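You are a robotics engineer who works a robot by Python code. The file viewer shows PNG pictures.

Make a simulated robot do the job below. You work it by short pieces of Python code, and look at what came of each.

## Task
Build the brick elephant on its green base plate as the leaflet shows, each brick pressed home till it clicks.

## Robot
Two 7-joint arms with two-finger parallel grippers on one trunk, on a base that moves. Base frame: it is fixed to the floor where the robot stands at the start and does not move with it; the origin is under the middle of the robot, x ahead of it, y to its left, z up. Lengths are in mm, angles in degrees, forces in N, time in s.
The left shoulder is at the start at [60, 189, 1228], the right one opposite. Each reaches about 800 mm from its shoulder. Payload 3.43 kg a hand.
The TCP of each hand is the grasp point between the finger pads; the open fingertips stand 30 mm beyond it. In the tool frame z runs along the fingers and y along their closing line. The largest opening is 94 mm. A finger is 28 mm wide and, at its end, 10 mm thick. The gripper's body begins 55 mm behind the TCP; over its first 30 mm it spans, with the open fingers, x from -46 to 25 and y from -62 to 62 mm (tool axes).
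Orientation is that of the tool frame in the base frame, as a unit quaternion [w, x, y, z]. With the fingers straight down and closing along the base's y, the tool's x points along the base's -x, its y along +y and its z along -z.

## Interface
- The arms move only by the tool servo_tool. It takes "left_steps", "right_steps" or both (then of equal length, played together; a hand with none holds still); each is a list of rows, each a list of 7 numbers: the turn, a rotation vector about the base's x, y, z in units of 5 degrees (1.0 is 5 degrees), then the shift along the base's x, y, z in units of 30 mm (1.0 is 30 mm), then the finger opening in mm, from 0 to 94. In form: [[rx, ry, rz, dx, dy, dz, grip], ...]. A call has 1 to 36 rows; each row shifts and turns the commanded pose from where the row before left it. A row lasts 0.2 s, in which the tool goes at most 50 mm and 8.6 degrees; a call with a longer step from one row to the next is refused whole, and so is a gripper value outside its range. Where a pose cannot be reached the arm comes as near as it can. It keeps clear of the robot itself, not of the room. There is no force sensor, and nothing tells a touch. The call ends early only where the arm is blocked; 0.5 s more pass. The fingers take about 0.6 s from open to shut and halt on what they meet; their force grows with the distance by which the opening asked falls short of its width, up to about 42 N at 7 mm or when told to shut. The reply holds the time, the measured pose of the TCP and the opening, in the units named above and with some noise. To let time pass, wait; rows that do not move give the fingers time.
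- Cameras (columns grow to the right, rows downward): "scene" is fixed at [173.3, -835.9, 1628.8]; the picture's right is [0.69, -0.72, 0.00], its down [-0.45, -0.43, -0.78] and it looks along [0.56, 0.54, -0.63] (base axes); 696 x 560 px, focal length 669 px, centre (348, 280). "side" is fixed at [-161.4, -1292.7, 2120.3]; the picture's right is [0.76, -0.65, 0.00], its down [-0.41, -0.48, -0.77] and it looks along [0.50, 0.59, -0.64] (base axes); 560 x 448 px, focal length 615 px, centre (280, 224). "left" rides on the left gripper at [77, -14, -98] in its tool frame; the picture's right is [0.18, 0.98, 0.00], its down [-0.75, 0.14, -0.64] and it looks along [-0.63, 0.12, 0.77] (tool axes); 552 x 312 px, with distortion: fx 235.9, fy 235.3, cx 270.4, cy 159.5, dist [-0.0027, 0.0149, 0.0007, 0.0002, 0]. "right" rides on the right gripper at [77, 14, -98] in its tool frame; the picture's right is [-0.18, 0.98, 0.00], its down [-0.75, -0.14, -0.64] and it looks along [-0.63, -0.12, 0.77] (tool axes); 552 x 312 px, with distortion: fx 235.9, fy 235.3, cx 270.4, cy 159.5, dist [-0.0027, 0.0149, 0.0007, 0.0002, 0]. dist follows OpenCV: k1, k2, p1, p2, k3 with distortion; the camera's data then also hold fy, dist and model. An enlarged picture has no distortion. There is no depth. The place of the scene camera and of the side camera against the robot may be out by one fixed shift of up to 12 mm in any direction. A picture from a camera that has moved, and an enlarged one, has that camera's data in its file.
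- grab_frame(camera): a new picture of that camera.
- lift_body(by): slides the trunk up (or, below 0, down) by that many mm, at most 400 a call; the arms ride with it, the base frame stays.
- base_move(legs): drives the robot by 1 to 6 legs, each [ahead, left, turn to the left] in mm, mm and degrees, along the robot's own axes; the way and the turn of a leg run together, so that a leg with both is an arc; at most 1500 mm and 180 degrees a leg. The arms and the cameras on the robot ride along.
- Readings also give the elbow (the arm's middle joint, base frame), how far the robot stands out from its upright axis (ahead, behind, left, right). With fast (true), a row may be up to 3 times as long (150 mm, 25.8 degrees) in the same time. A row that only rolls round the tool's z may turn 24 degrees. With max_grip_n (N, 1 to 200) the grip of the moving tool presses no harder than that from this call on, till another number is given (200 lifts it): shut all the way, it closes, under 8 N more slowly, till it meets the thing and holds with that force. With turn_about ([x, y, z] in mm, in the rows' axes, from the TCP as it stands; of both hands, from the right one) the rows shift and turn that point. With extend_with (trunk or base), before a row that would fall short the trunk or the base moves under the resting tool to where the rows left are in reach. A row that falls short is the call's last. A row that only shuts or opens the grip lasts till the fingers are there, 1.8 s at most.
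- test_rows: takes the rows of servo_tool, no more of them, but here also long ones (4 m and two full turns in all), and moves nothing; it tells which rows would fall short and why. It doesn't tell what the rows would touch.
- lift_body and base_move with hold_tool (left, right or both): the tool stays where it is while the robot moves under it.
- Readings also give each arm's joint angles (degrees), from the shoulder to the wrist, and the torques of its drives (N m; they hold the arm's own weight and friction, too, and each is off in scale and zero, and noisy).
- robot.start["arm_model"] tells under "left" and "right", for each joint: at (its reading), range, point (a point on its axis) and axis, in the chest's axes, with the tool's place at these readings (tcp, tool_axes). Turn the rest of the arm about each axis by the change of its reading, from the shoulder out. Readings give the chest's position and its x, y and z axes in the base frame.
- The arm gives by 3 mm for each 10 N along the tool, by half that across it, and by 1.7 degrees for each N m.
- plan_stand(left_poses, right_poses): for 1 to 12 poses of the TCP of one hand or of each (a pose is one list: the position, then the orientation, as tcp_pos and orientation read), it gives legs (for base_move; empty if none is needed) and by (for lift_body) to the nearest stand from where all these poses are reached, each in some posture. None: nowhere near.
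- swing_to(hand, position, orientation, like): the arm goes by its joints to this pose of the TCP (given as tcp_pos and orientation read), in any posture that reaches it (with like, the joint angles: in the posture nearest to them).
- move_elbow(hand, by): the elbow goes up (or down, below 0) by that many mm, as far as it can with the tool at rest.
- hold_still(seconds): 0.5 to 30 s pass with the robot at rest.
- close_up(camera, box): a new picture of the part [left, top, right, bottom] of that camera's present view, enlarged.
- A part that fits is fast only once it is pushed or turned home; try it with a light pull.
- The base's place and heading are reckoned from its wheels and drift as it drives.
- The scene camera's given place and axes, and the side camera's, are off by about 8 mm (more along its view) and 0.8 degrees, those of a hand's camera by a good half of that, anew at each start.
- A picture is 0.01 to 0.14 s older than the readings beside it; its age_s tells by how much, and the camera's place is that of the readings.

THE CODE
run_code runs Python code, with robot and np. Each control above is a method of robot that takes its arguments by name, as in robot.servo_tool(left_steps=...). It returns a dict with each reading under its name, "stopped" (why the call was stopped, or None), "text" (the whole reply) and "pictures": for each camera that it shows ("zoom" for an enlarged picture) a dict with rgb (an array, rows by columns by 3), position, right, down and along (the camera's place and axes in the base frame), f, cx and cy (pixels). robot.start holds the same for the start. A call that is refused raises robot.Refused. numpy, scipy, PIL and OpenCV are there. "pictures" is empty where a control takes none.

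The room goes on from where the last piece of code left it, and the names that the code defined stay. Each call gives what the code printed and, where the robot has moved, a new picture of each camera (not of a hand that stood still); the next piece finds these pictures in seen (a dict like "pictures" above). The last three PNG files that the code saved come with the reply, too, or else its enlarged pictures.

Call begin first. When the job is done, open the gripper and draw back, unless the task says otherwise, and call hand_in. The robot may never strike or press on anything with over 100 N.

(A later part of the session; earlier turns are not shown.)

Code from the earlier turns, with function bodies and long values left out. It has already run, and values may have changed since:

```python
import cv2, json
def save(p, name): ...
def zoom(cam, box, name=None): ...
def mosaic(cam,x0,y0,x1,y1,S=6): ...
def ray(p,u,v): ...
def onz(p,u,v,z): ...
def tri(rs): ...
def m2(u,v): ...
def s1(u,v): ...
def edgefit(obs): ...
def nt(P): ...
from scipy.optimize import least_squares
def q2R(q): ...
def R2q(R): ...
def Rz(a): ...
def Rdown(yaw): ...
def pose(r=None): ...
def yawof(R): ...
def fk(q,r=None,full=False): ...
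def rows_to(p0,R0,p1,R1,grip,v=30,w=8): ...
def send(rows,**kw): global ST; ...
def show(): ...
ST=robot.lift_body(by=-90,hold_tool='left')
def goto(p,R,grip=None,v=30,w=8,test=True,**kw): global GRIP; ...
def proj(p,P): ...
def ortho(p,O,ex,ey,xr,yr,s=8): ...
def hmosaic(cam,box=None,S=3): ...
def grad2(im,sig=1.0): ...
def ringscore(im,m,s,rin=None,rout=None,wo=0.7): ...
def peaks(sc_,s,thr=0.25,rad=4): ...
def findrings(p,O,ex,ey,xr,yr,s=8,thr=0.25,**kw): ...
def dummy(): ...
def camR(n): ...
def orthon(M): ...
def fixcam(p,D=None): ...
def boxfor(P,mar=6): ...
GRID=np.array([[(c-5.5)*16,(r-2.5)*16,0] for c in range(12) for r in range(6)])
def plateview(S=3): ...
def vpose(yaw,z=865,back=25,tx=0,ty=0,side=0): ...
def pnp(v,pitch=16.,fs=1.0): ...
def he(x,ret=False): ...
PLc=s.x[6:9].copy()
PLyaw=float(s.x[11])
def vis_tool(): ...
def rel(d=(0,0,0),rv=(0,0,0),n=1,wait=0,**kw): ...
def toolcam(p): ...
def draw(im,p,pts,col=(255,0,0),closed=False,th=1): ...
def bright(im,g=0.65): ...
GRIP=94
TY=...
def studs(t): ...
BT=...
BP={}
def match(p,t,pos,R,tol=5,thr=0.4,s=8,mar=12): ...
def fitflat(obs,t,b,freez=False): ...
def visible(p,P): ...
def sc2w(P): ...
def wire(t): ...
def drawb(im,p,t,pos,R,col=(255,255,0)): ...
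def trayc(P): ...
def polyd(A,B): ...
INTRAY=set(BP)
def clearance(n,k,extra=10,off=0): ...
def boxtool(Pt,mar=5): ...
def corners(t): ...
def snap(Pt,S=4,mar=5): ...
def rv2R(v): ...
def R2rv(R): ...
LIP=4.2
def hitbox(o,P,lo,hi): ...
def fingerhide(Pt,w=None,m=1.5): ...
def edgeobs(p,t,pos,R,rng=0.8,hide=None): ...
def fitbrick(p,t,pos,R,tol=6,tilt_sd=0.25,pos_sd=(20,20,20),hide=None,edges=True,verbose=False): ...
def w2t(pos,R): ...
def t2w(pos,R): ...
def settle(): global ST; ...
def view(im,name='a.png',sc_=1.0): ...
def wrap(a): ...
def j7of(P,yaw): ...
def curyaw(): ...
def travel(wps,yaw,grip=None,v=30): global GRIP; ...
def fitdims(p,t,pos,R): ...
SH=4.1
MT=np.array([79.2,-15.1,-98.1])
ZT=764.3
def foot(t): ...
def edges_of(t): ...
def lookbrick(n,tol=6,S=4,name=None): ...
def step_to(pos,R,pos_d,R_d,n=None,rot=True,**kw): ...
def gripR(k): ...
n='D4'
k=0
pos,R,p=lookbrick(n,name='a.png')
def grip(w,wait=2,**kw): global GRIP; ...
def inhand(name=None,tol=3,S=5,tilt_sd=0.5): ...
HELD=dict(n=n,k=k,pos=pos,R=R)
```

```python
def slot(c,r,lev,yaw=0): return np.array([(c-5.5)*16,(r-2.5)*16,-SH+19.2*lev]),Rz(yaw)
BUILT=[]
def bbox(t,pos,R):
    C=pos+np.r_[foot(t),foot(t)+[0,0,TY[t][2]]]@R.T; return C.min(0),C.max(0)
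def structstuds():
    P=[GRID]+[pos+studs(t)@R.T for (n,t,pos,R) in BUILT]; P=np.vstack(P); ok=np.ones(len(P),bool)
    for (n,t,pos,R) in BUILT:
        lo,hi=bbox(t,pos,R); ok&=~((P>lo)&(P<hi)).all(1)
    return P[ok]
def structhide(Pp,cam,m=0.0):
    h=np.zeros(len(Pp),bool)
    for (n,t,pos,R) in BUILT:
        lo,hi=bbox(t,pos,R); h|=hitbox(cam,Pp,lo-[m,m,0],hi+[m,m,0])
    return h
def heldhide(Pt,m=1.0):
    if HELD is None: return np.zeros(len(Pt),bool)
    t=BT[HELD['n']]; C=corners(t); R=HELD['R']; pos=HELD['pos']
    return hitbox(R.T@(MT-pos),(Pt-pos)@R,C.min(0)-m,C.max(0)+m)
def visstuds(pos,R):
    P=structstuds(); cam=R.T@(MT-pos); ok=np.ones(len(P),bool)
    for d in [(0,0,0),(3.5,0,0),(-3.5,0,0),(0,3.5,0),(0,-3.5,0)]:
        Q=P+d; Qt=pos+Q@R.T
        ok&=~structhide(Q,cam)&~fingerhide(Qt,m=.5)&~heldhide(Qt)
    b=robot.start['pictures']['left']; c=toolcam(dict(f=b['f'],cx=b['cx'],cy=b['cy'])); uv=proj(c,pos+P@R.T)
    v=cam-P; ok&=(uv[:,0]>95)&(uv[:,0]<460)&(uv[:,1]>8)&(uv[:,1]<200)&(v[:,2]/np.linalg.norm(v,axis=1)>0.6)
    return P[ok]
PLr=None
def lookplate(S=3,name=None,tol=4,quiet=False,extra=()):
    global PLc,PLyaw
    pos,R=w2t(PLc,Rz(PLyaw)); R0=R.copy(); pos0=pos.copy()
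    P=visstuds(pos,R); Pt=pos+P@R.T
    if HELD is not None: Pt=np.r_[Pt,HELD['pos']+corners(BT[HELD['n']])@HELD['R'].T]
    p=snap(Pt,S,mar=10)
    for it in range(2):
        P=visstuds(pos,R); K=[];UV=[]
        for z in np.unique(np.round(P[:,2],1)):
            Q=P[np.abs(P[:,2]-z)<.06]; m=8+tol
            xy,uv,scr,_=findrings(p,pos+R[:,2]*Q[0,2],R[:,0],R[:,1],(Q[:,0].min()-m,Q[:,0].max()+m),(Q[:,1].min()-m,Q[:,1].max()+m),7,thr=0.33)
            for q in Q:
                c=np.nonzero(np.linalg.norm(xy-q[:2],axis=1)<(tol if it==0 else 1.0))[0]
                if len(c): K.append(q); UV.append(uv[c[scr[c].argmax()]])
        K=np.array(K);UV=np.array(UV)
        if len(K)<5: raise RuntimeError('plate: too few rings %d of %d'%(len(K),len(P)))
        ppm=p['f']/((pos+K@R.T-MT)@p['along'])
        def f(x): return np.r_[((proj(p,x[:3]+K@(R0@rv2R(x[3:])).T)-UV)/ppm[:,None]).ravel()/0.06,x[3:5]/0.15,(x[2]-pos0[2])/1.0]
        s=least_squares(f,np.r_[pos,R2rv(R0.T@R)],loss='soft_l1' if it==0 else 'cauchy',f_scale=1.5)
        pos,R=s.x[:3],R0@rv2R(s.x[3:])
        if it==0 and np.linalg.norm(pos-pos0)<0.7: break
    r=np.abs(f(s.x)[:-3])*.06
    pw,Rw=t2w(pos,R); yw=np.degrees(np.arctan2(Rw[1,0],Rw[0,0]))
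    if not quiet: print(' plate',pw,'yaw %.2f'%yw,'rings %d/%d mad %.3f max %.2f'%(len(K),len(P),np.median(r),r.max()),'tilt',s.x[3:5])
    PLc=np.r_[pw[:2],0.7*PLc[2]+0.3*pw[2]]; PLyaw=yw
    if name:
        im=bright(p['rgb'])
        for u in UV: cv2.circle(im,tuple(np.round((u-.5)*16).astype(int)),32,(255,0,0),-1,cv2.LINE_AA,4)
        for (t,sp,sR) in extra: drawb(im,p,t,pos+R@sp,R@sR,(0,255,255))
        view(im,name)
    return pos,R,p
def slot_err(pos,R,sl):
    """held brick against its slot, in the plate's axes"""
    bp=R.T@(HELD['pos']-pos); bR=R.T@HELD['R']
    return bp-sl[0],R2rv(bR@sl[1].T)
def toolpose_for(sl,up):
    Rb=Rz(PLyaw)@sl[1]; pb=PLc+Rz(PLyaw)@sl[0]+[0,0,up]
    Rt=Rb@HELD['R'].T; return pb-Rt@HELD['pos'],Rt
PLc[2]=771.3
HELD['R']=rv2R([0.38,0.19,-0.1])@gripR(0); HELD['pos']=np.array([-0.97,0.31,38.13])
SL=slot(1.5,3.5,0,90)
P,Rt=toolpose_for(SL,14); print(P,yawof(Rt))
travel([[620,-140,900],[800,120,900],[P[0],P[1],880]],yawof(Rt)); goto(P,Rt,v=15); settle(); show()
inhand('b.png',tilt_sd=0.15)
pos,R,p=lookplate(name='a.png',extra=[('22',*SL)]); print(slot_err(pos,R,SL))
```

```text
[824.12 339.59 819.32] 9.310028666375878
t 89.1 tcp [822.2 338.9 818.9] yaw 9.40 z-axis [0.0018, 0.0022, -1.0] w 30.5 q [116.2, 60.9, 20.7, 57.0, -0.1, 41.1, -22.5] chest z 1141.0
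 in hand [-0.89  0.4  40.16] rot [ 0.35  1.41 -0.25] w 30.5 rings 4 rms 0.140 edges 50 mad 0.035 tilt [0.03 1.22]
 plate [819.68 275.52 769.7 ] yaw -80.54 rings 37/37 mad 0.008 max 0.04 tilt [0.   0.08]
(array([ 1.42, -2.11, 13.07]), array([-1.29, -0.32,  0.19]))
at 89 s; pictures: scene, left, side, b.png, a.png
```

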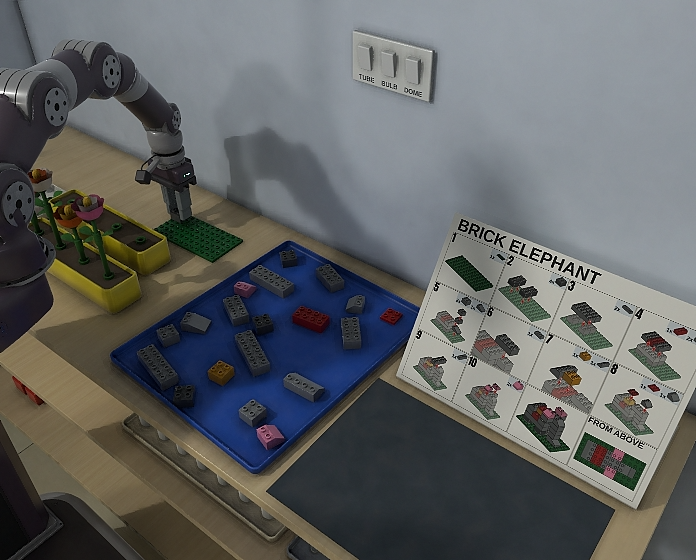

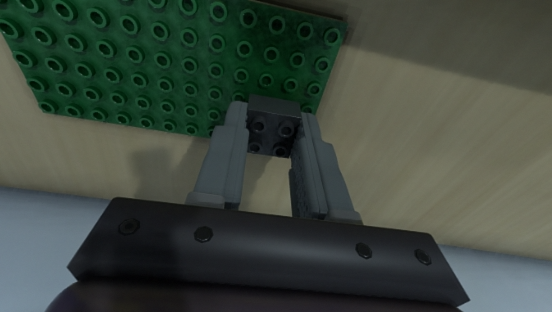

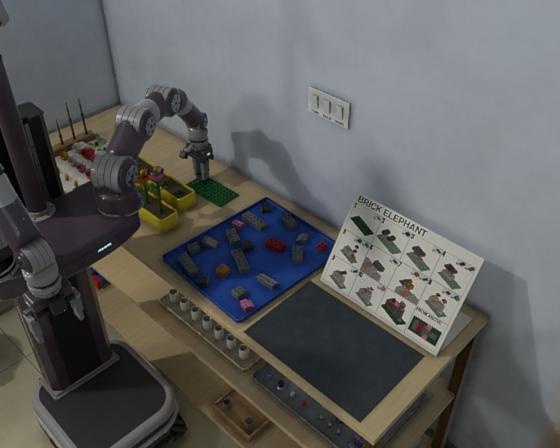

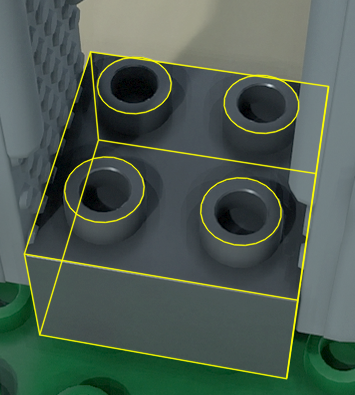

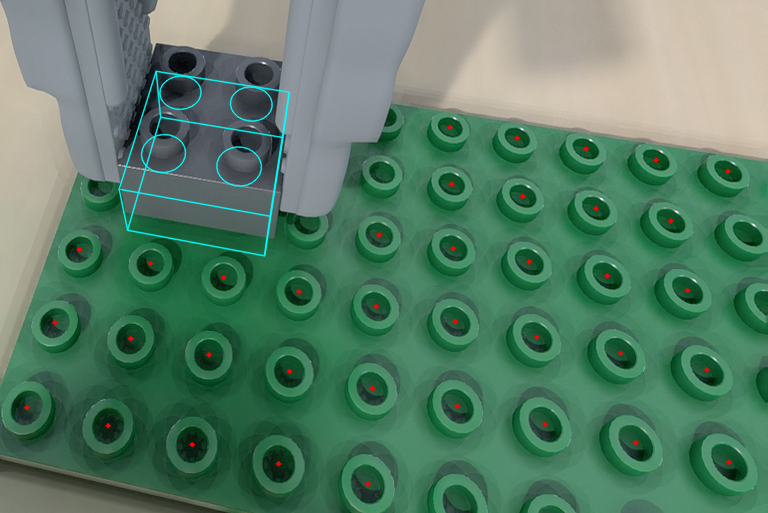

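```python
for i in range(2): inhand(tilt_sd=5)
for i in range(2):
    ST=robot.hold_still(seconds=3); inhand('b.png',tilt_sd=5)
ps=hmosaic('scene',[140,150,250,240],6); save(dict(rgb=bright(ps['rgb'])),'a.png')
```

```text
in hand [-0.92  0.45 40.2 ] rot [ 0.2   1.44 -0.31] w 30.5 rings 4 rms 0.138 edges 50 mad 0.029 tilt [0.15 0.03]
 in hand [-0.94  0.44 40.22] rot [ 0.23  1.43 -0.31] w 30.5 rings 4 rms 0.137 edges 50 mad 0.030 tilt [-0.03 -0.01]
 in hand [-0.93  0.45 40.21] rot [ 0.21  1.43 -0.33] w 30.5 rings 4 rms 0.136 edges 50 mad 0.030 tilt [ 0.02 -0.  ]
 in hand [-0.93  0.43 40.22] rot [ 0.23  1.44 -0.32] w 30.5 rings 4 rms 0.137 edges 50 mad 0.028 tilt [-0.03  0.02]
at 95 s; pictures: scene, side, b.png, a.png
```

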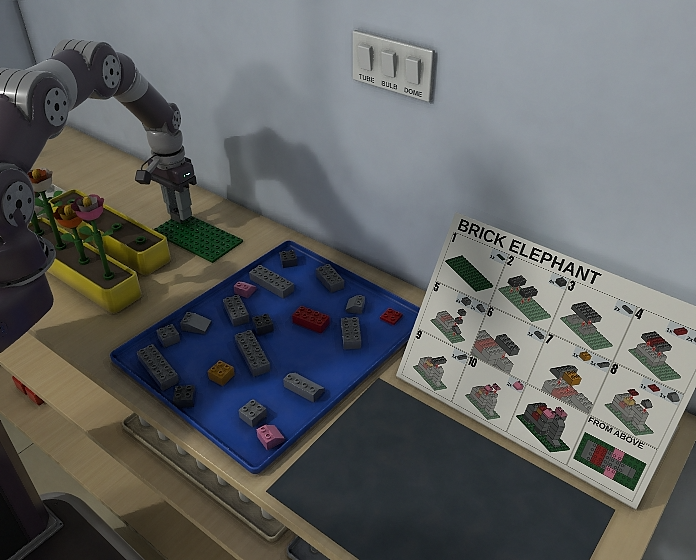

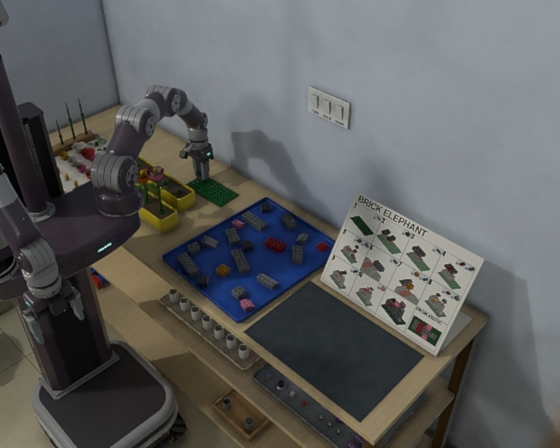

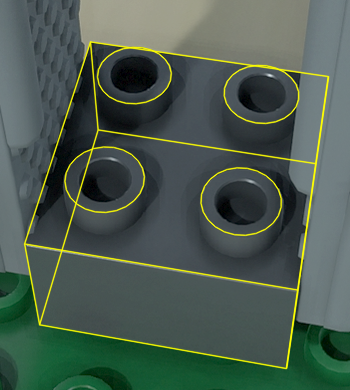

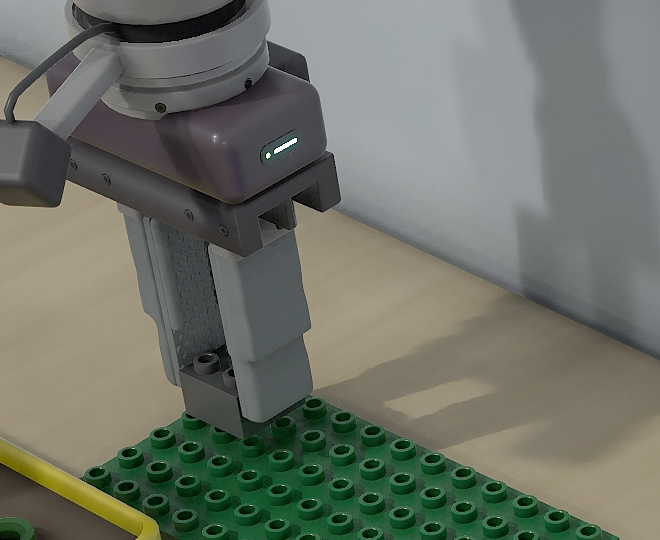

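```python
def align(sl,up,bias=(0,0),rot=True,ih=False,quiet=True):
    """measure, then step so that the held brick comes to `up` above its slot"""
    if ih: inhand(tilt_sd=0.3)
    pos,R,p=lookplate(quiet=quiet)
    e,er=slot_err(pos,R,sl); print('  err',e,'rot',er,'tq',ST['left_joint torques'][1:4])
    if up is None: return e,er
    sp=pos+R@(sl[0]+[bias[0],bias[1],up]); sR=R@sl[1]
    step_to(sp,sR,HELD['pos'],HELD['R'],rot=rot)
    return e,er
align(SL,9); align(SL,7); align(SL,5.2); e,er=align(SL,None,ih=True)
dummy()
```

```text
err [ 1.36 -2.08 13.01] rot [-1.32 -0.21  0.26] tq [-17.21, -9.47, -4.0]
  err [-0.08  0.25  9.2 ] rot [-0.11  0.08 -0.25] tq [-17.62, -9.31, -3.8]
  err [0.27 0.37 6.88] rot [-0.06  0.16  0.11] tq [-17.58, -9.14, -3.68]
 in hand [-0.89  0.38 40.14] rot [ 0.31  1.35 -0.34] w 30.5 rings 4 rms 0.126 edges 54 mad 0.048 tilt [-0.08 -0.09]
  err [0.62 0.14 5.05] rot [0.04 0.09 0.12] tq [-17.72, -9.43, -3.85]
at 98 s; pictures: scene, left, side, dummy.png
```

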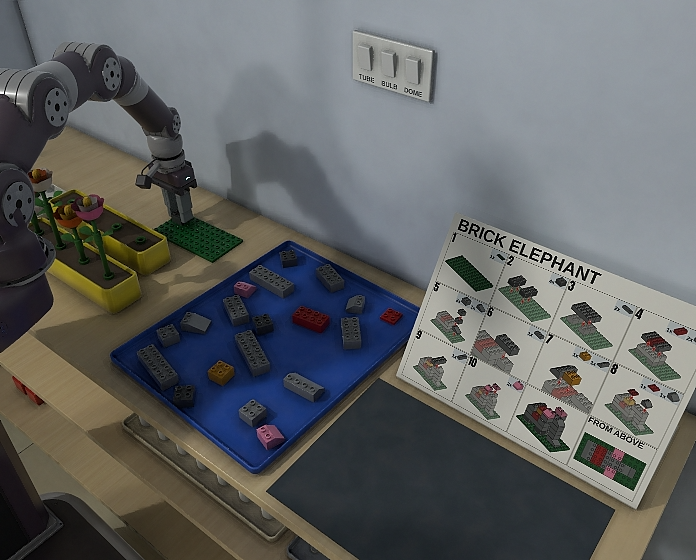

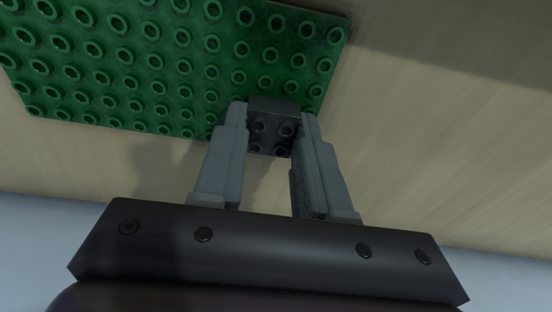

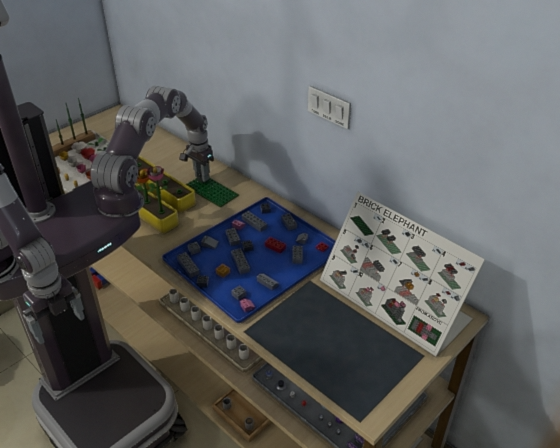

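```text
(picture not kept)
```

```python
def fz():
    q=ST['left_joint angles']; tcp,Rt,pts=fk(q,full=True)
    r=[np.linalg.norm(tcp[:2]-pts[i][:2])/1000 for i in(1,2,3)]
    return np.array(r),np.array(ST['left_joint torques'][1:4])
r_,T0=fz()
def force():
    r,T=fz(); return float(r@(T-T0)/(r@r))
align(SL,3.5,rot=False); e,er=align(SL,None); print('F',force())
cmd=3.5
for i in range(5):
    rel([0,0,-1.5],wait=2); cmd-=1.5
    e,er=align(SL,None,ih=True); print('cmd',cmd,'F %.1f'%force(),ST['stopped'])
    if force()>25: break
pos,R,p=lookplate(name='a.png',extra=[('22',*SL)])
```

```text
err [0.63 0.14 5.04] rot [0.07 0.09 0.12] tq [-17.72, -9.43, -3.85]
  err [-0.33 -0.66  3.55] rot [0.08 0.07 0.1 ] tq [-16.95, -9.13, -3.83]
F 1.1642212778661354
 in hand [-0.9   0.37 40.1 ] rot [ 0.33  1.21 -0.32] w 30.5 rings 4 rms 0.107 edges 54 mad 0.050 tilt [-0.02 -0.14]
  err [-0.32 -0.64  3.57] rot [0.25 0.07 0.09] tq [-15.73, -8.59, -3.55]
cmd 2.0 F 3.2 None
 in hand [-0.93  0.42 40.16] rot [ 0.25  1.25 -0.31] w 30.5 rings 4 rms 0.113 edges 50 mad 0.041 tilt [0.08 0.04]
  err [-0.37 -0.59  3.5 ] rot [0.22 0.16 0.09] tq [-14.77, -7.54, -2.94]
cmd 0.5 F 5.5 None
 in hand [-0.91  0.38 40.13] rot [ 0.31  1.3  -0.32] w 30.5 rings 4 rms 0.123 edges 54 mad 0.051 tilt [-0.07  0.05]
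  err [-0.34 -0.61  3.54] rot [0.21 0.11 0.1 ] tq [-13.68, -7.05, -2.91]
cmd -1.0 F 7.2 None
 in hand [-0.9   0.38 40.1 ] rot [ 0.31  1.2  -0.34] w 30.5 rings 4 rms 0.105 edges 54 mad 0.057 tilt [ 0.01 -0.1 ]
  err [-0.34 -0.58  3.53] rot [0.32 0.12 0.12] tq [-12.2, -6.33, -2.23]
cmd -2.5 F 9.8 None
 in hand [-0.95  0.42 40.17] rot [ 0.23  1.18 -0.29] w 30.5 rings 4 rms 0.104 edges 50 mad 0.052 tilt [ 0.08 -0.02]
  err [-0.4  -0.53  3.5 ] rot [0.47 0.36 0.11] tq [-9.13, -4.66, -1.43]
cmd -4.0 F 15.2 None
 plate [819.91 273.77 770.5 ] yaw -80.75 rings 34/34 mad 0.009 max 0.04 tilt [0.01 0.1 ]
at 102 s; pictures: scene, side, a.png
```

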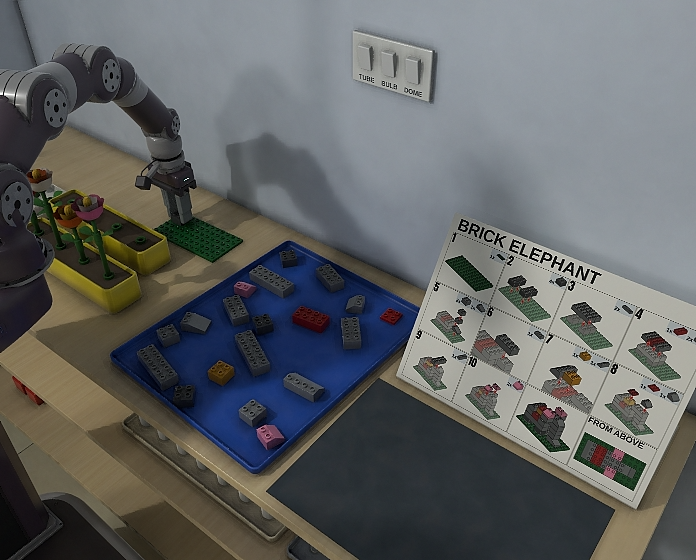

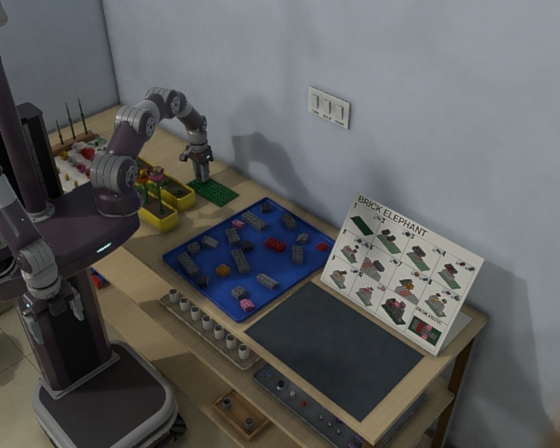

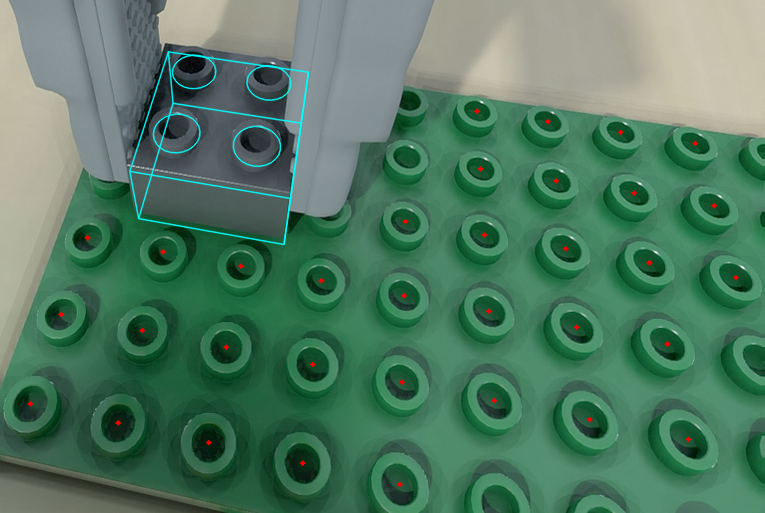

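```python
rel([0,0,10],n=2,wait=2); 
for up in (6.8,5.0):
    align(SL,up,rot=False)
for i in range(4):
    e,er=align(SL,None)
    if np.abs(e[:2]-[0,0.2]).max()<0.25: break
    rel(Rz(PLyaw)@np.r_[0.7*(np.array([0,0.2])-e[:2]),2.0],wait=1); rel([0,0,-2.0],wait=2)
r_,T0=fz(); cmd=e[2]
for i in range(6):
    rel([0,0,-1.5],wait=2); cmd-=1.5
    e,er=align(SL,None); print('cmd %.1f'%cmd,'F %.1f'%force(),ST['stopped'])
    if force()>25: break
dummy()
```

```text
err [ 0.43 -1.03  6.14] rot [0.27 0.19 0.1 ] tq [-16.7, -9.58, -4.2]
  err [-0.16  0.33  7.2 ] rot [0.25 0.17 0.1 ] tq [-17.4, -9.35, -3.87]
  err [-0.24 -1.14  4.54] rot [0.22 0.17 0.09] tq [-17.06, -9.4, -4.0]
  err [0.29 0.39 4.61] rot [0.24 0.17 0.09] tq [-17.31, -9.45, -3.81]
  err [-0.94  0.73  4.34] rot [0.24 0.17 0.09] tq [-17.8, -9.31, -3.66]
  err [-0.57  0.55  4.97] rot [0.25 0.17 0.09] tq [-17.44, -9.33, -3.87]
  err [0.01 0.35 3.11] rot [0.23 0.17 0.01] tq [-17.33, -9.19, -3.76]
cmd 3.5 F 0.2 None
  err [-0.01  0.36  2.74] rot [ 0.33  0.14 -0.1 ] tq [-15.25, -8.39, -3.54]
cmd 2.0 F 3.4 None
  err [0.01 0.37 2.61] rot [ 0.39  0.24 -0.07] tq [-15.06, -7.27, -2.45]
cmd 0.5 F 5.1 None
  err [0.01 0.37 2.53] rot [ 0.4   0.3  -0.07] tq [-14.06, -7.12, -2.42]
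cmd -1.0 F 6.4 None
  err [0.01 0.39 2.23] rot [ 0.43  0.29 -0.08] tq [-12.84, -6.4, -2.02]
cmd -2.5 F 8.6 None
  err [0.02 0.41 0.87] rot [ 0.36  0.39 -0.06] tq [-12.51, -6.38, -2.31]
cmd -4.0 F 8.8 None
at 114 s; pictures: scene, side, dummy.png
```

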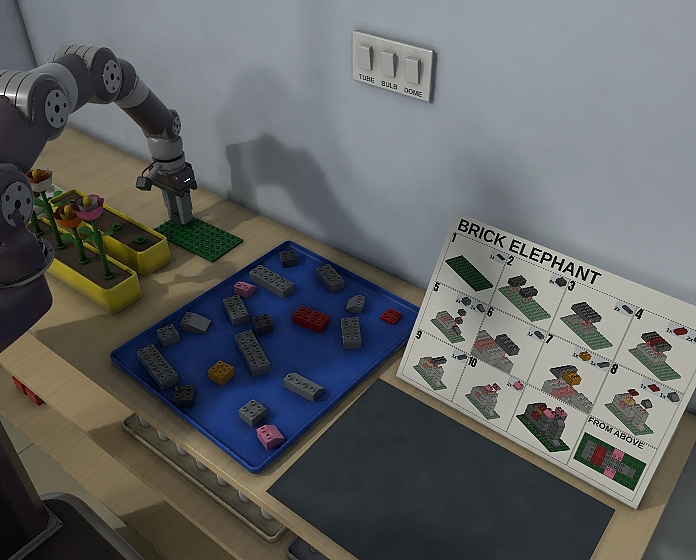

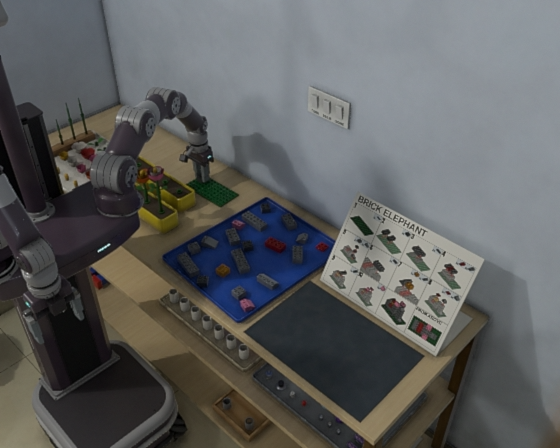

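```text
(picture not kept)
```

```python
for i in range(5):
    rel([0,0,-1.5],wait=2); cmd-=1.5
    e,er=align(SL,None,ih=(i%2==0)); print('cmd %.1f'%cmd,'F %.1f'%force(),ST['stopped'])
    if force()>22: break
pos,R,p=lookplate(name='a.png',extra=[('22',*SL)])
```

```text
in hand [-1.02  0.39 40.04] rot [ 0.22  0.54 -0.32] w 30.5 rings 4 rms 0.039 edges 54 mad 0.067 tilt [ 0.01 -0.64]
  err [ 0.04  0.49 -0.14] rot [ 1.06  0.27 -0.07] tq [-11.8, -5.52, -1.56]
cmd -5.5 F 10.7 None
  err [ 0.03  0.48 -0.16] rot [ 1.07  0.22 -0.06] tq [-10.84, -4.9, -1.11]
cmd -7.0 F 12.6 None
 in hand [-1.01  0.39 40.06] rot [ 0.22  0.66 -0.32] w 30.5 rings 4 rms 0.049 edges 55 mad 0.074 tilt [-0.    0.12]
  err [ 0.03  0.48 -0.26] rot [ 0.78  0.07 -0.07] tq [-10.62, -4.76, -1.4]
cmd -8.5 F 12.8 None
  err [ 0.02  0.48 -0.29] rot [ 0.77 -0.02 -0.07] tq [-8.64, -3.69, -1.1]
cmd -10.0 F 16.1 None
 in hand [-0.95  0.38 40.11] rot [ 0.3   1.13 -0.29] w 30.5 rings 4 rms 0.106 edges 52 mad 0.087 tilt [-0.07  0.48]
  err [ 0.03  0.41 -0.36] rot [ 0.29 -0.13 -0.09] tq [-7.95, -3.43, -0.65]
cmd -11.5 F 17.3 None
 plate [820.16 274.84 769.52] yaw -80.44 rings 34/34 mad 0.008 max 0.03 tilt [-0.03  0.05]
at 117 s; pictures: scene, side, a.png
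```

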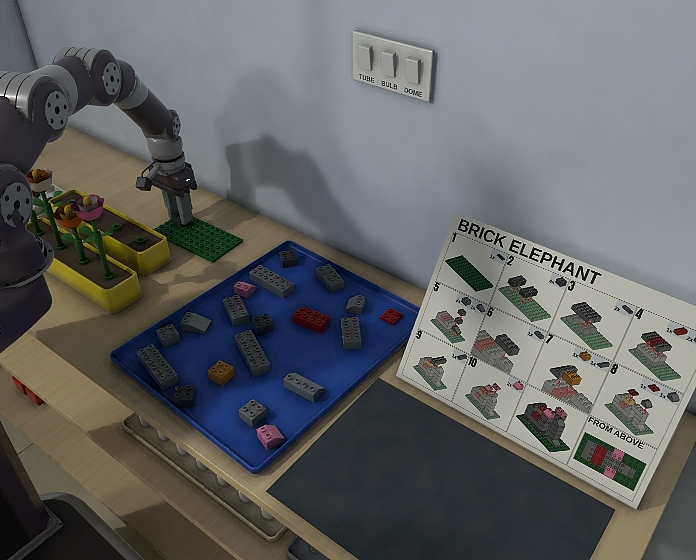

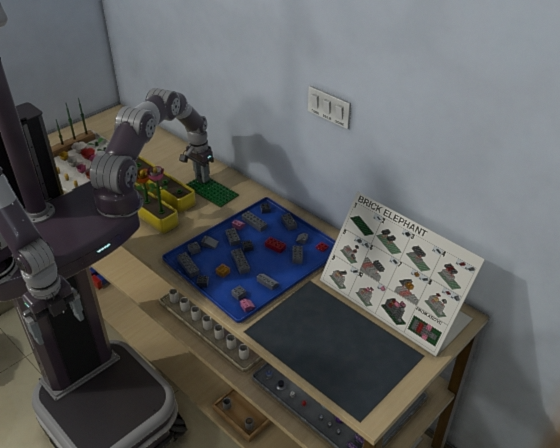

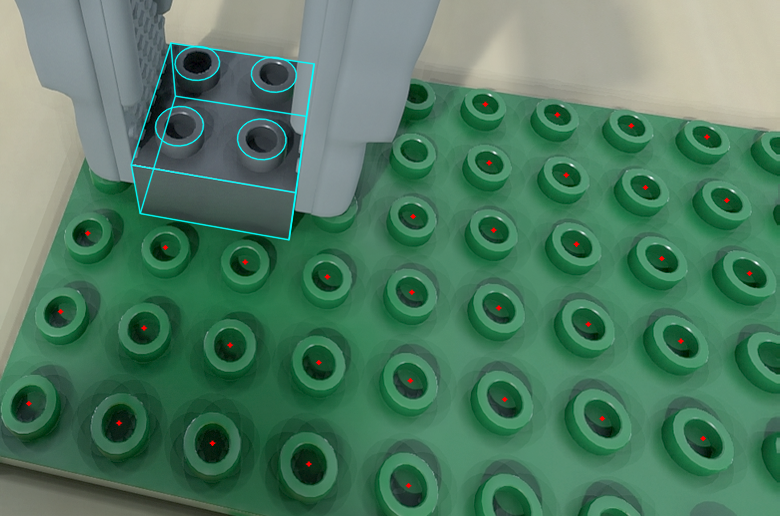

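```python
rel([0,0,9],n=2,wait=1); grip(42); rel([0,0,25],n=2,wait=2)
BUILT.append(('D4','22',*SL)); HELD=None
def check(i=-1,name=None,pl=None):
    n,t,sp,sR=BUILT[i]; keep=list(BUILT)
    pos,R,p=pl or lookplate()
    others=[b for b in keep if b[0]!=n]
    def hide(Pt):
        Pp=(Pt-pos)@R; cam=R.T@(MT-pos); h=np.zeros(len(Pt),bool)
        for (n_,t_,p_,R_) in others:
            lo,hi=bbox(t_,p_,R_); h|=hitbox(cam,Pp,lo-.6,hi+[.6,.6,SH])
        return h
    q=snap(pos+(sp+corners(t)@sR.T)@R.T,5)
    bp,bR,info=fitbrick(q,t,pos+R@sp,R@sR,tol=3,tilt_sd=0.3,pos_sd=(3,3,3),hide=hide)
    print(' check',n,R.T@(bp-pos)-sp,'rot',R2rv(R.T@bR@sR.T),info)
    if name:
        im=bright(q['rgb']); drawb(im,q,t,pos+R@sp,R@sR,(0,255,255)); view(im,name)
    return q,bp,bR,pos,R
grip(60)
q,bp,bR,pos,R=check(name='a.png'); fitdims(q,'22',bp,bR)
p0,_=pose(); travel([p0+[0,-10,15]],99); settle()
q,bp,bR,pos,R=check(name='b.png'); fitdims(q,'22',bp,bR)
```

```text
plate [820.63 274.84 770.9 ] yaw -80.34 rings 46/46 mad 0.013 max 0.10 tilt [-0.01  0.03]
 check D4 [0.08 0.2  0.15] rot [0.87 0.01 0.03] rings 4 rms 0.025 edges 112 mad 0.045 tilt [ 0.01 -0.87]
dpos [ 0.07 -0.02 -0.11] rot [-0.03  0.05 -0.02] dSH,dhalf,dh [-0.07  0.    0.  ] ring rms 0.019236209205478815 {0: -0.02, 1: 0.01, 2: -0.06, 3: -0.01, 4: -0.06, 5: 0.04, 6: 0.13}
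 plate [819.44 273.99 770.79] yaw -80.45 rings 35/35 mad 0.016 max 0.19 tilt [0.13 0.21]
 check D4 [-0.07  0.2   0.21] rot [0.74 0.37 0.07] rings 4 rms 0.035 edges 113 mad 0.053 tilt [ 0.37 -0.74]
dpos [ 0.07 -0.03 -0.16] rot [-0.03 -0.06 -0.04] dSH,dhalf,dh [-0.13  0.    0.  ] ring rms 0.02620982834216562 {1: -0.06, 3: 0.05, 4: -0.0, 5: -0.17, 6: -0.05, 7: 0.0, 10: -0.01}
at 124 s; pictures: scene, left, side, a.png, b.png
```

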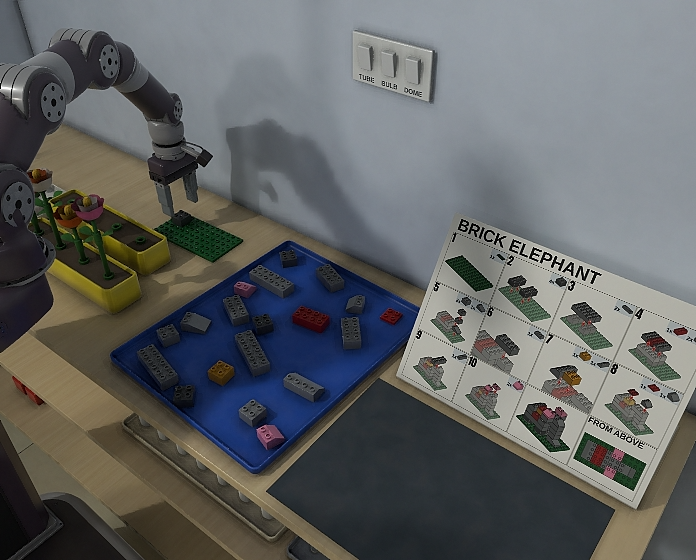

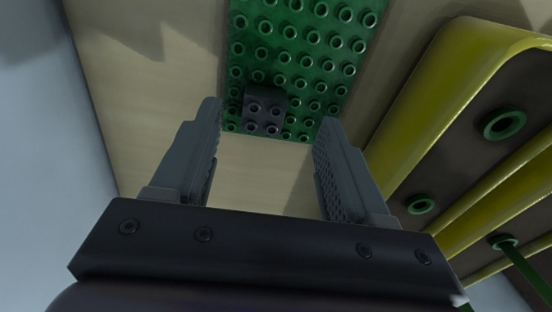

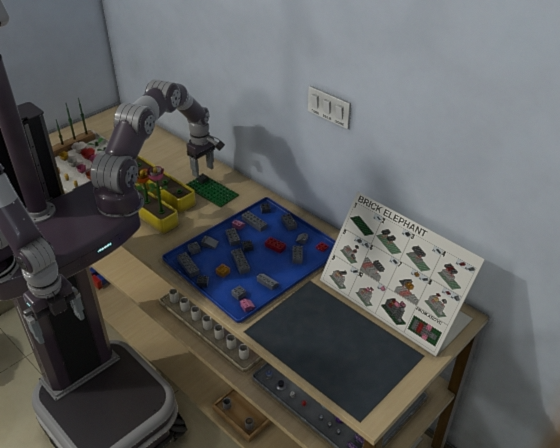

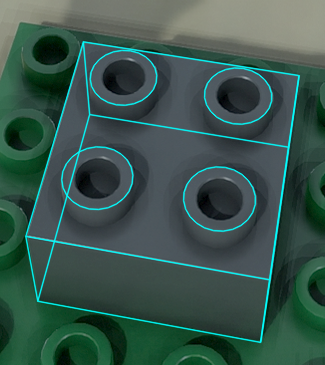

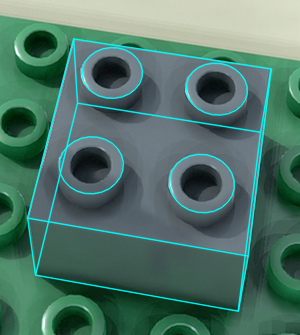

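```python
def fitbrick(p,t,pos,R,tol=6,tilt_sd=0.25,pos_sd=(20,20,20),hide=None,edges=True,verbose=False,Rprior=None):
    S_=studs(t); R0=R.copy() if Rprior is None else Rprior; pos0=pos.copy(); ppm=p['f']/((pos-p['position'])@p['along'])
    info=None
    for it in range(4):
        if it<2:
            k,uv,xy,scr=match(p,t,pos,R,tol=tol if it==0 else 2.0,thr=0.28,s=10,mar=8+(tol if it==0 else 2))
            if len(k):
                Pt=pos+S_[k]@R.T; ok=~fingerhide(Pt)
                if hide is not None: ok&=~hide(Pt)
                k,uv,scr=k[ok],uv[ok],scr[ok]
            if len(k)<2: raise RuntimeError('too few rings %d'%len(k))
        E=edgeobs(p,t,pos,R,rng=[0,1.3,0.7,0.45][it],hide=hide) if (edges and it>0) else []
        EP=np.array([e[0] for e in E]).reshape(-1,3); EU=np.array([e[1] for e in E]).reshape(-1,2); EN=np.array([e[2] for e in E]).reshape(-1,2)
        def f(x,raw=False):
            Rr=R0@rv2R(x[3:])
            r1=(proj(p,x[:3]+S_[k]@Rr.T)-uv).ravel()/ppm/0.06
            r2=((proj(p,x[:3]+EP@Rr.T)-EU)*EN).sum(1)/ppm/0.15 if len(E) else np.zeros(0)
            r=np.r_[r1,r2]
            if raw: return r
            c=1.5
            r=np.sign(r)*c*(np.sqrt(np.log1p((r/c)**2)) if it>1 else np.sqrt(2*(np.sqrt(1+(r/c)**2)-1)))
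            return np.r_[r,x[3:5]/tilt_sd,(x[:3]-pos0)/(np.array(pos_sd) if it else np.minimum(pos_sd,[20,20,2]))]
        s=least_squares(f,np.r_[pos,R2rv(R0.T@R)])
        pos,R=s.x[:3],R0@rv2R(s.x[3:])
        r=f(s.x,True); info='rings %d rms %.3f edges %d mad %.3f tilt %s'%(len(k),np.sqrt((r[:2*len(k)]**2).mean())*.06,len(E),np.median(np.abs(r[2*len(k):]))*.15 if len(E) else 0,np.round(s.x[3:5],2))
        if verbose: print(it,pos,info)
    return pos,R,info
def tip_state(pt,k):
    """fingertip centre against a point of the plate frame; tool tilt"""
    pos,R,p=lookplate(quiet=True)
    return R.T@(np.array([0,0,30.])-pos)-pt,R2rv(R.T@Rdown(90*k).T),pos,R
def toppress(pt,k,w=8,Fmax=24,over=14,pre=True):
    """press with the fingertips on the stud tops at pt (plate frame); tool yaw = plate yaw + 90k"""
    global T0
    pt=np.array(pt,float); Pw=PLc+Rz(PLyaw)@pt
    y=PLyaw+90*k
    if pre:
        p0,_=pose(); travel([[Pw[0],Pw[1],max(p0[2],Pw[2]+45)]],y,grip=w)
    for up in (8,2.5):
        e,er,pos,R=tip_state(pt,k)
        step_to(pos+R@pt,R,np.array([0,0,30+up]),Rdown(90*k).T)
    e,er,_,_=tip_state(pt,k); _,T0=fz(); cmd=e[2]; print('  tip',e,er)
    while cmd>-over:
        d=min(4,cmd+over) if cmd>-6 else 2.5
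        rel([0,0,-d],wait=2); cmd-=d; F=force()
        if F>Fmax or ST['stopped']: break
    e,er,_,_=tip_state(pt,k); print('  pressed: cmd %.1f F %.1f tip'%(cmd,F),e,er)
    rel([0,0,-cmd+22],n=3,wait=1)
toppress(SL[0]+[0,0,23.3],1)
grip(60); check(name='a.png');
```

```text
tip [ 0.22 -1.01  2.37] [ 0.1  -0.15  0.11]
  pressed: cmd -14.6 F 21.6 tip [ 0.22 -0.74 -0.33] [0.07 0.2  0.09]
 plate [821.47 274.42 770.88] yaw -80.47 rings 45/45 mad 0.015 max 0.05 tilt [-0.01  0.02]
 check D4 [0.09 0.11 0.12] rot [ 0.31 -0.01  0.  ] rings 4 rms 0.031 edges 109 mad 0.050 tilt [-0.01 -0.31]
at 134 s; pictures: scene, left, side, a.png
```

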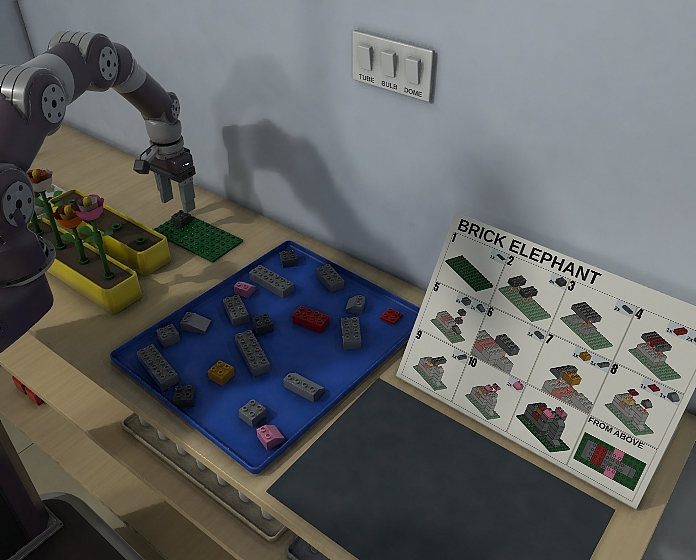

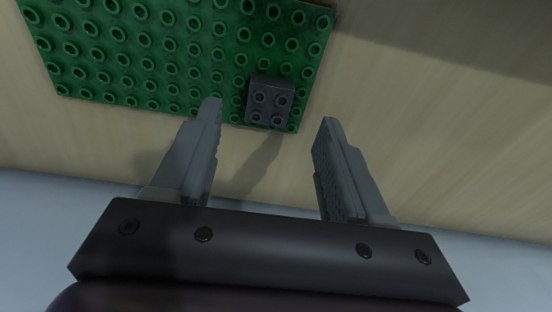

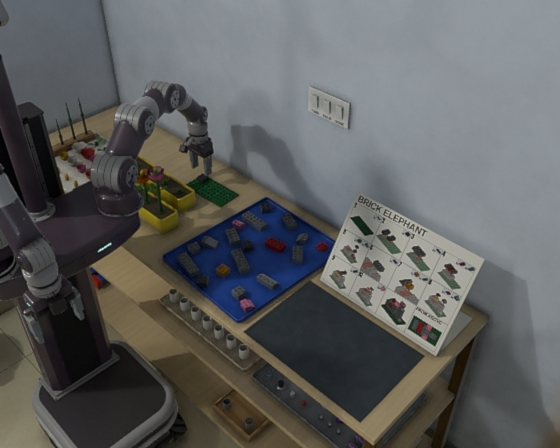

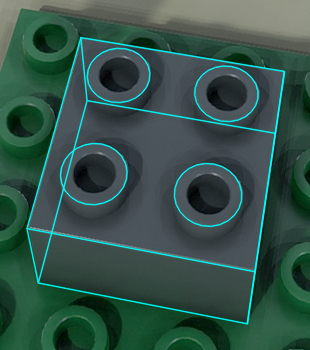

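```python
def check(i=-1,name=None,pl=None,tilt_sd=1.5,S=5):
    if isinstance(i,str): i=[b[0] for b in BUILT].index(i)
    n,t,sp,sR=BUILT[i]; keep=list(BUILT)
    pos,R,p=pl or lookplate()
    others=[b for b in keep if b[0]!=n]
    def hide(Pt):
        Pp=(Pt-pos)@R; cam=R.T@(MT-pos); h=np.zeros(len(Pt),bool)
        for (n_,t_,p_,R_) in others:
            lo,hi=bbox(t_,p_,R_); h|=hitbox(cam,Pp,lo-.6,hi+[.6,.6,SH])
        return h
    q=snap(pos+(sp+corners(t)@sR.T)@R.T,S)
    bp,bR,info=fitbrick(q,t,pos+R@sp,R@sR,tol=4,tilt_sd=tilt_sd,pos_sd=(3,3,3),hide=hide)
    e,er=R.T@(bp-pos)-sp,R2rv(R.T@bR@sR.T)
    print(' check',n,e,'rot',er,info)
    if name:
        im=bright(q['rgb']); drawb(im,q,t,pos+R@sp,R@sR,(0,255,255)); view(im,name)
    return e,er
check()
def inhand(name=None,tol=3,S=5,tilt_sd=0.25):
    t=BT[HELD['n']]; p=snap(HELD['pos']+corners(t)@HELD['R'].T,S,mar=5)
    pos,R,info=fitbrick(p,t,HELD['pos'],HELD['R'],tol=tol,tilt_sd=tilt_sd,pos_sd=(3,3,1.5),Rprior=HELD['R0'])
    print(' in hand',pos,'rot',R2rv(R@gripR(HELD['k']).T),'w',ST['left_gripper_width'],info)
    HELD.update(pos=pos,R=R)
    if name:
        im=bright(p['rgb']); drawb(im,p,t,pos,R); view(im,name)
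    return p
def pick(n,k,zb=36.8,off=0,extra=10,via=(),force=200,w=None,zhi=880):
    """zb: the brick's underside in the tool's z; off: the brick's centre in the tool's x"""
    global HELD
    t=BT[n]; nx,ny,h,sl=TY[t]; w=w or (ny if k%2==0 else nx)*16+extra
    yaw=BP[n][3]+90*k; yaw+=360*round(-j7of(BP[n],yaw)/360)
    P=BP[n][:3]-Rdown(yaw)@[off,0,0]
    p0,_=pose(); z=max(p0[2],zhi)
    travel([[p0[0],p0[1],z]]+[[*v,z] for v in via]+[[P[0],P[1],zhi-20]],yaw,grip=w)
    goto([P[0],P[1],ZT+68],Rdown(yaw)); rel(wait=1)
    pos,R,p=lookbrick(n); step_to(pos,R,np.array([off,0,58.]),gripR(k))
    pos,R,p=lookbrick(n,tol=3)
    if np.abs(pos[:2]-[off,0]).max()>1.5:
        step_to(pos,R,np.array([off,0,56.]),gripR(k)); pos,R,p=lookbrick(n,tol=3)
    step_to(pos,R,np.array([off,0.3,zb]),gripR(k),rot=False)
    pos,R,p=lookbrick(n,tol=3)
    if abs(pos[2]-zb)>0.9:
        step_to(pos,R,np.array([off,0.3,zb]),gripR(k),rot=False); pos,R,p=lookbrick(n,tol=3)
    R0=R@rv2R([0,0,0]); rv=R2rv(R@gripR(k).T); R0=rv2R([0.25,rv[1],-0.2])@gripR(k)
    HELD=dict(n=n,k=k,pos=np.array([pos[0],0.35,pos[2]]),R=R0,R0=R0)
    grip(0,max_grip_n=force); inhand()
    rel([0,0,36],n=3,wait=1); INTRAY.discard(n)
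def carry(sl,up=14,zhi=None,via=((800,130),)):
    P,Rt=toolpose_for(sl,up); y=yawof(Rt); y+=360*round(-j7of(P,y)/360)
    top=max([bbox(t,p_,R_)[1][2] for (n,t,p_,R_) in BUILT]+[0])+PLc[2]
    z=zhi or max(top+42+28,P[2]+15,865)
    p0,_=pose()
    travel([[p0[0],p0[1],max(p0[2],min(z,880))]]+[[*v,z] for v in via]+[[P[0],P[1],z]],y); goto(P,Rt,v=15); rel(wait=1)
def insert(sl,Fmax=20,over=13,bias=(0,0),name='a.png',tries=6):
    global T0
    align(sl,8.5,bias=bias,ih=True); align(sl,6.0,bias=bias); _,T0=fz()
    for k in range(tries):
        e,er=align(sl,None)
        d=Rz(PLyaw)@np.r_[-0.8*e[:2],0]
        rel(d+[0,0,4.7-e[2]] if e[2]>5.9 else d+[0,0,-1.2],wait=1); z=4.7 if e[2]>5.9 else e[2]-1.2
        rel([0,0,1.0-z],wait=2); cmd=1.0
        e,er=align(sl,None)
        if np.abs(e[:2]).max()<0.75:
            while cmd>-over:
                rel([0,0,-3],wait=2); cmd-=3; F=force()
                if F>Fmax or ST['stopped']: break
            e,er=align(sl,None,ih=True); print('  cmd %.1f F %.1f'%(cmd,F))
            if e[2]<3.0: return e,er,cmd
        rel(np.r_[0,0,6.3-cmd],n=2,wait=2)
    raise RuntimeError('not engaged')
def release(sl,cmd,e,w,up=28):
    global HELD
    rel([0,0,max(0,e[2]-cmd-1.5)],n=2,wait=1); grip(w); rel([0,0,up],n=3,wait=1)
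    BUILT.append((HELD['n'],BT[HELD['n']],*sl)); HELD=None
print(clearance('D2',0),clearance('D2',0,extra=8))
pick('D2',0,extra=8,via=[(800,130)])
SL=slot(1.5,1.5,0,90); carry(SL,up=27); inhand('b.png'); pos,R,p=lookplate(name='a.png',extra=[('22',*SL)]); print(slot_err(pos,R,SL))
```

```text
plate [821.47 274.41 770.88] yaw -80.47 rings 45/45 mad 0.016 max 0.06 tilt [-0.    0.04]
 check D4 [0.07 0.13 0.12] rot [0.37 0.04 0.01] rings 4 rms 0.032 edges 109 mad 0.049 tilt [ 0.04 -0.37]
(8.1, 'G2') (8.1, 'G2')
D2 tool [ 2.63 -5.26 67.52] world [732.44 -63.95 764.49] yaw -21.76 rings 4 rms 0.026 edges 84 mad 0.063 tilt [ 0.05 -0.  ]
D2 tool [ 0.48  0.25 58.44] world [733.11 -65.48 764.86] yaw -21.89 rings 4 rms 0.054 edges 98 mad 0.072 tilt [ 0. -0.]
D2 tool [ 1.    0.68 36.35] world [732.02 -63.54 762.74] yaw -21.97 rings 4 rms 0.055 edges 113 mad 0.064 tilt [-0.01  0.15]
 in hand [ 1.23  0.   35.89] rot [0.36 0.96 0.  ] w 30.5 rings 4 rms 0.141 edges 58 mad 0.059 tilt [-0.11  0.52]
 in hand [ 0.36  0.41 36.93] rot [ 0.09  0.9  -0.3 ] w 30.5 rings 4 rms 0.126 edges 70 mad 0.041 tilt [0.16 0.46]
 plate [821.46 274.1  771.78] yaw -80.35 rings 37/37 mad 0.008 max 0.04 tilt [0.09 0.06]
(array([ 0.3 ,  1.07, 26.14]), array([ 0.05, -0.12,  0.28]))
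at 149 s; pictures: scene, left, side, b.png, a.png
```

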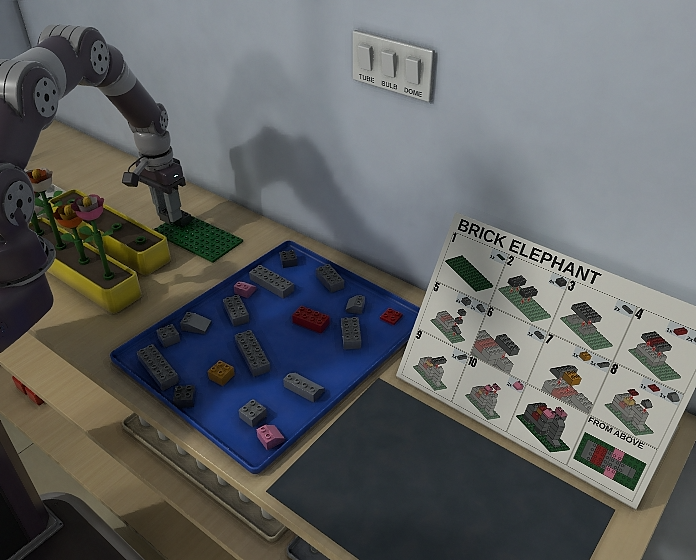

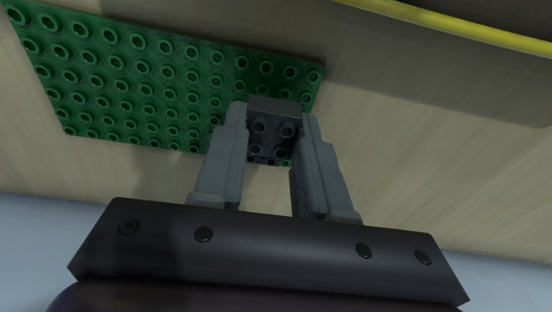

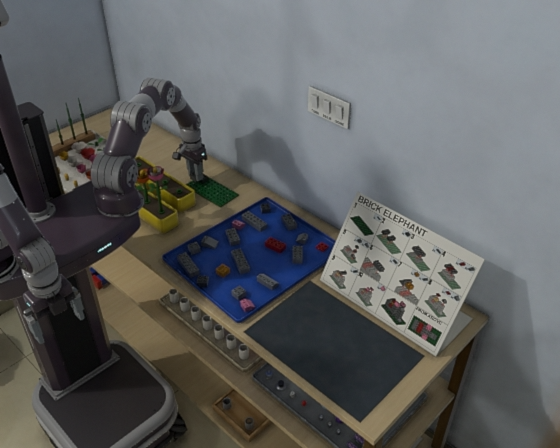

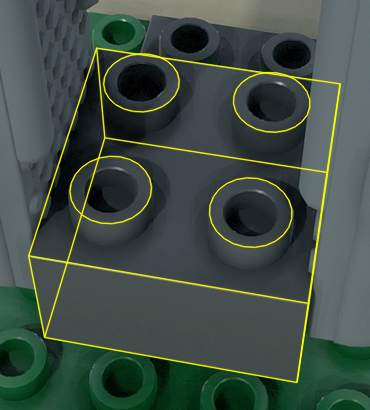

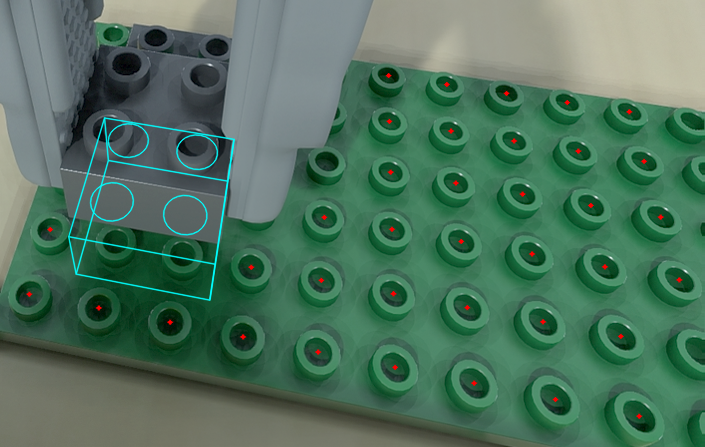

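```python
align(SL,22,bias=(0,-1.2)); align(SL,14,bias=(0,-1.0))
e,er,cmd=insert(SL,bias=(0,-0.3))
release(SL,cmd,e,42); grip(56); check(name='a.png')
```

```text
err [ 0.3   1.07 26.17] rot [ 0.03 -0.13  0.28] tq [-16.26, -9.32, -3.58]
  err [ 0.76 -1.11 21.91] rot [ 0.   -0.18  0.27] tq [-16.59, -9.13, -3.46]
 in hand [ 0.4   0.4  36.88] rot [ 0.1   0.93 -0.32] w 30.5 rings 4 rms 0.133 edges 70 mad 0.033 tilt [0.15 0.5 ]
  err [-0.59 -1.25 13.78] rot [-0.04  0.18 -0.03] tq [-15.65, -9.26, -3.89]
  err [-0.58 -0.84  8.51] rot [-0.05  0.19 -0.02] tq [-15.9, -9.23, -3.69]
  err [ 0.19 -0.4   5.18] rot [-0.07  0.17 -0.03] tq [-16.53, -9.08, -3.51]
  err [0.04 0.3  2.71] rot [-0.09  0.16  0.01] tq [-14.56, -8.26, -3.24]
 in hand [ 0.33  0.36 36.8 ] rot [ 0.15  0.3  -0.31] w 30.5 rings 4 rms 0.045 edges 67 mad 0.058 tilt [ 0.1  -0.14]
  err [ 0.09  0.39 -0.25] rot [ 0.39 -0.02 -0.02] tq [-5.28, -1.74, 0.0]
  cmd -14.0 F 22.1
 plate [821.28 275.63 770.21] yaw -80.51 rings 47/47 mad 0.014 max 0.07 tilt [-0.1   0.14]
 check D2 [0.06 0.19 0.22] rot [0.71 0.05 0.06] rings 4 rms 0.041 edges 107 mad 0.033 tilt [ 0.05 -0.71]
at 161 s; pictures: scene, left, side, a.png
```

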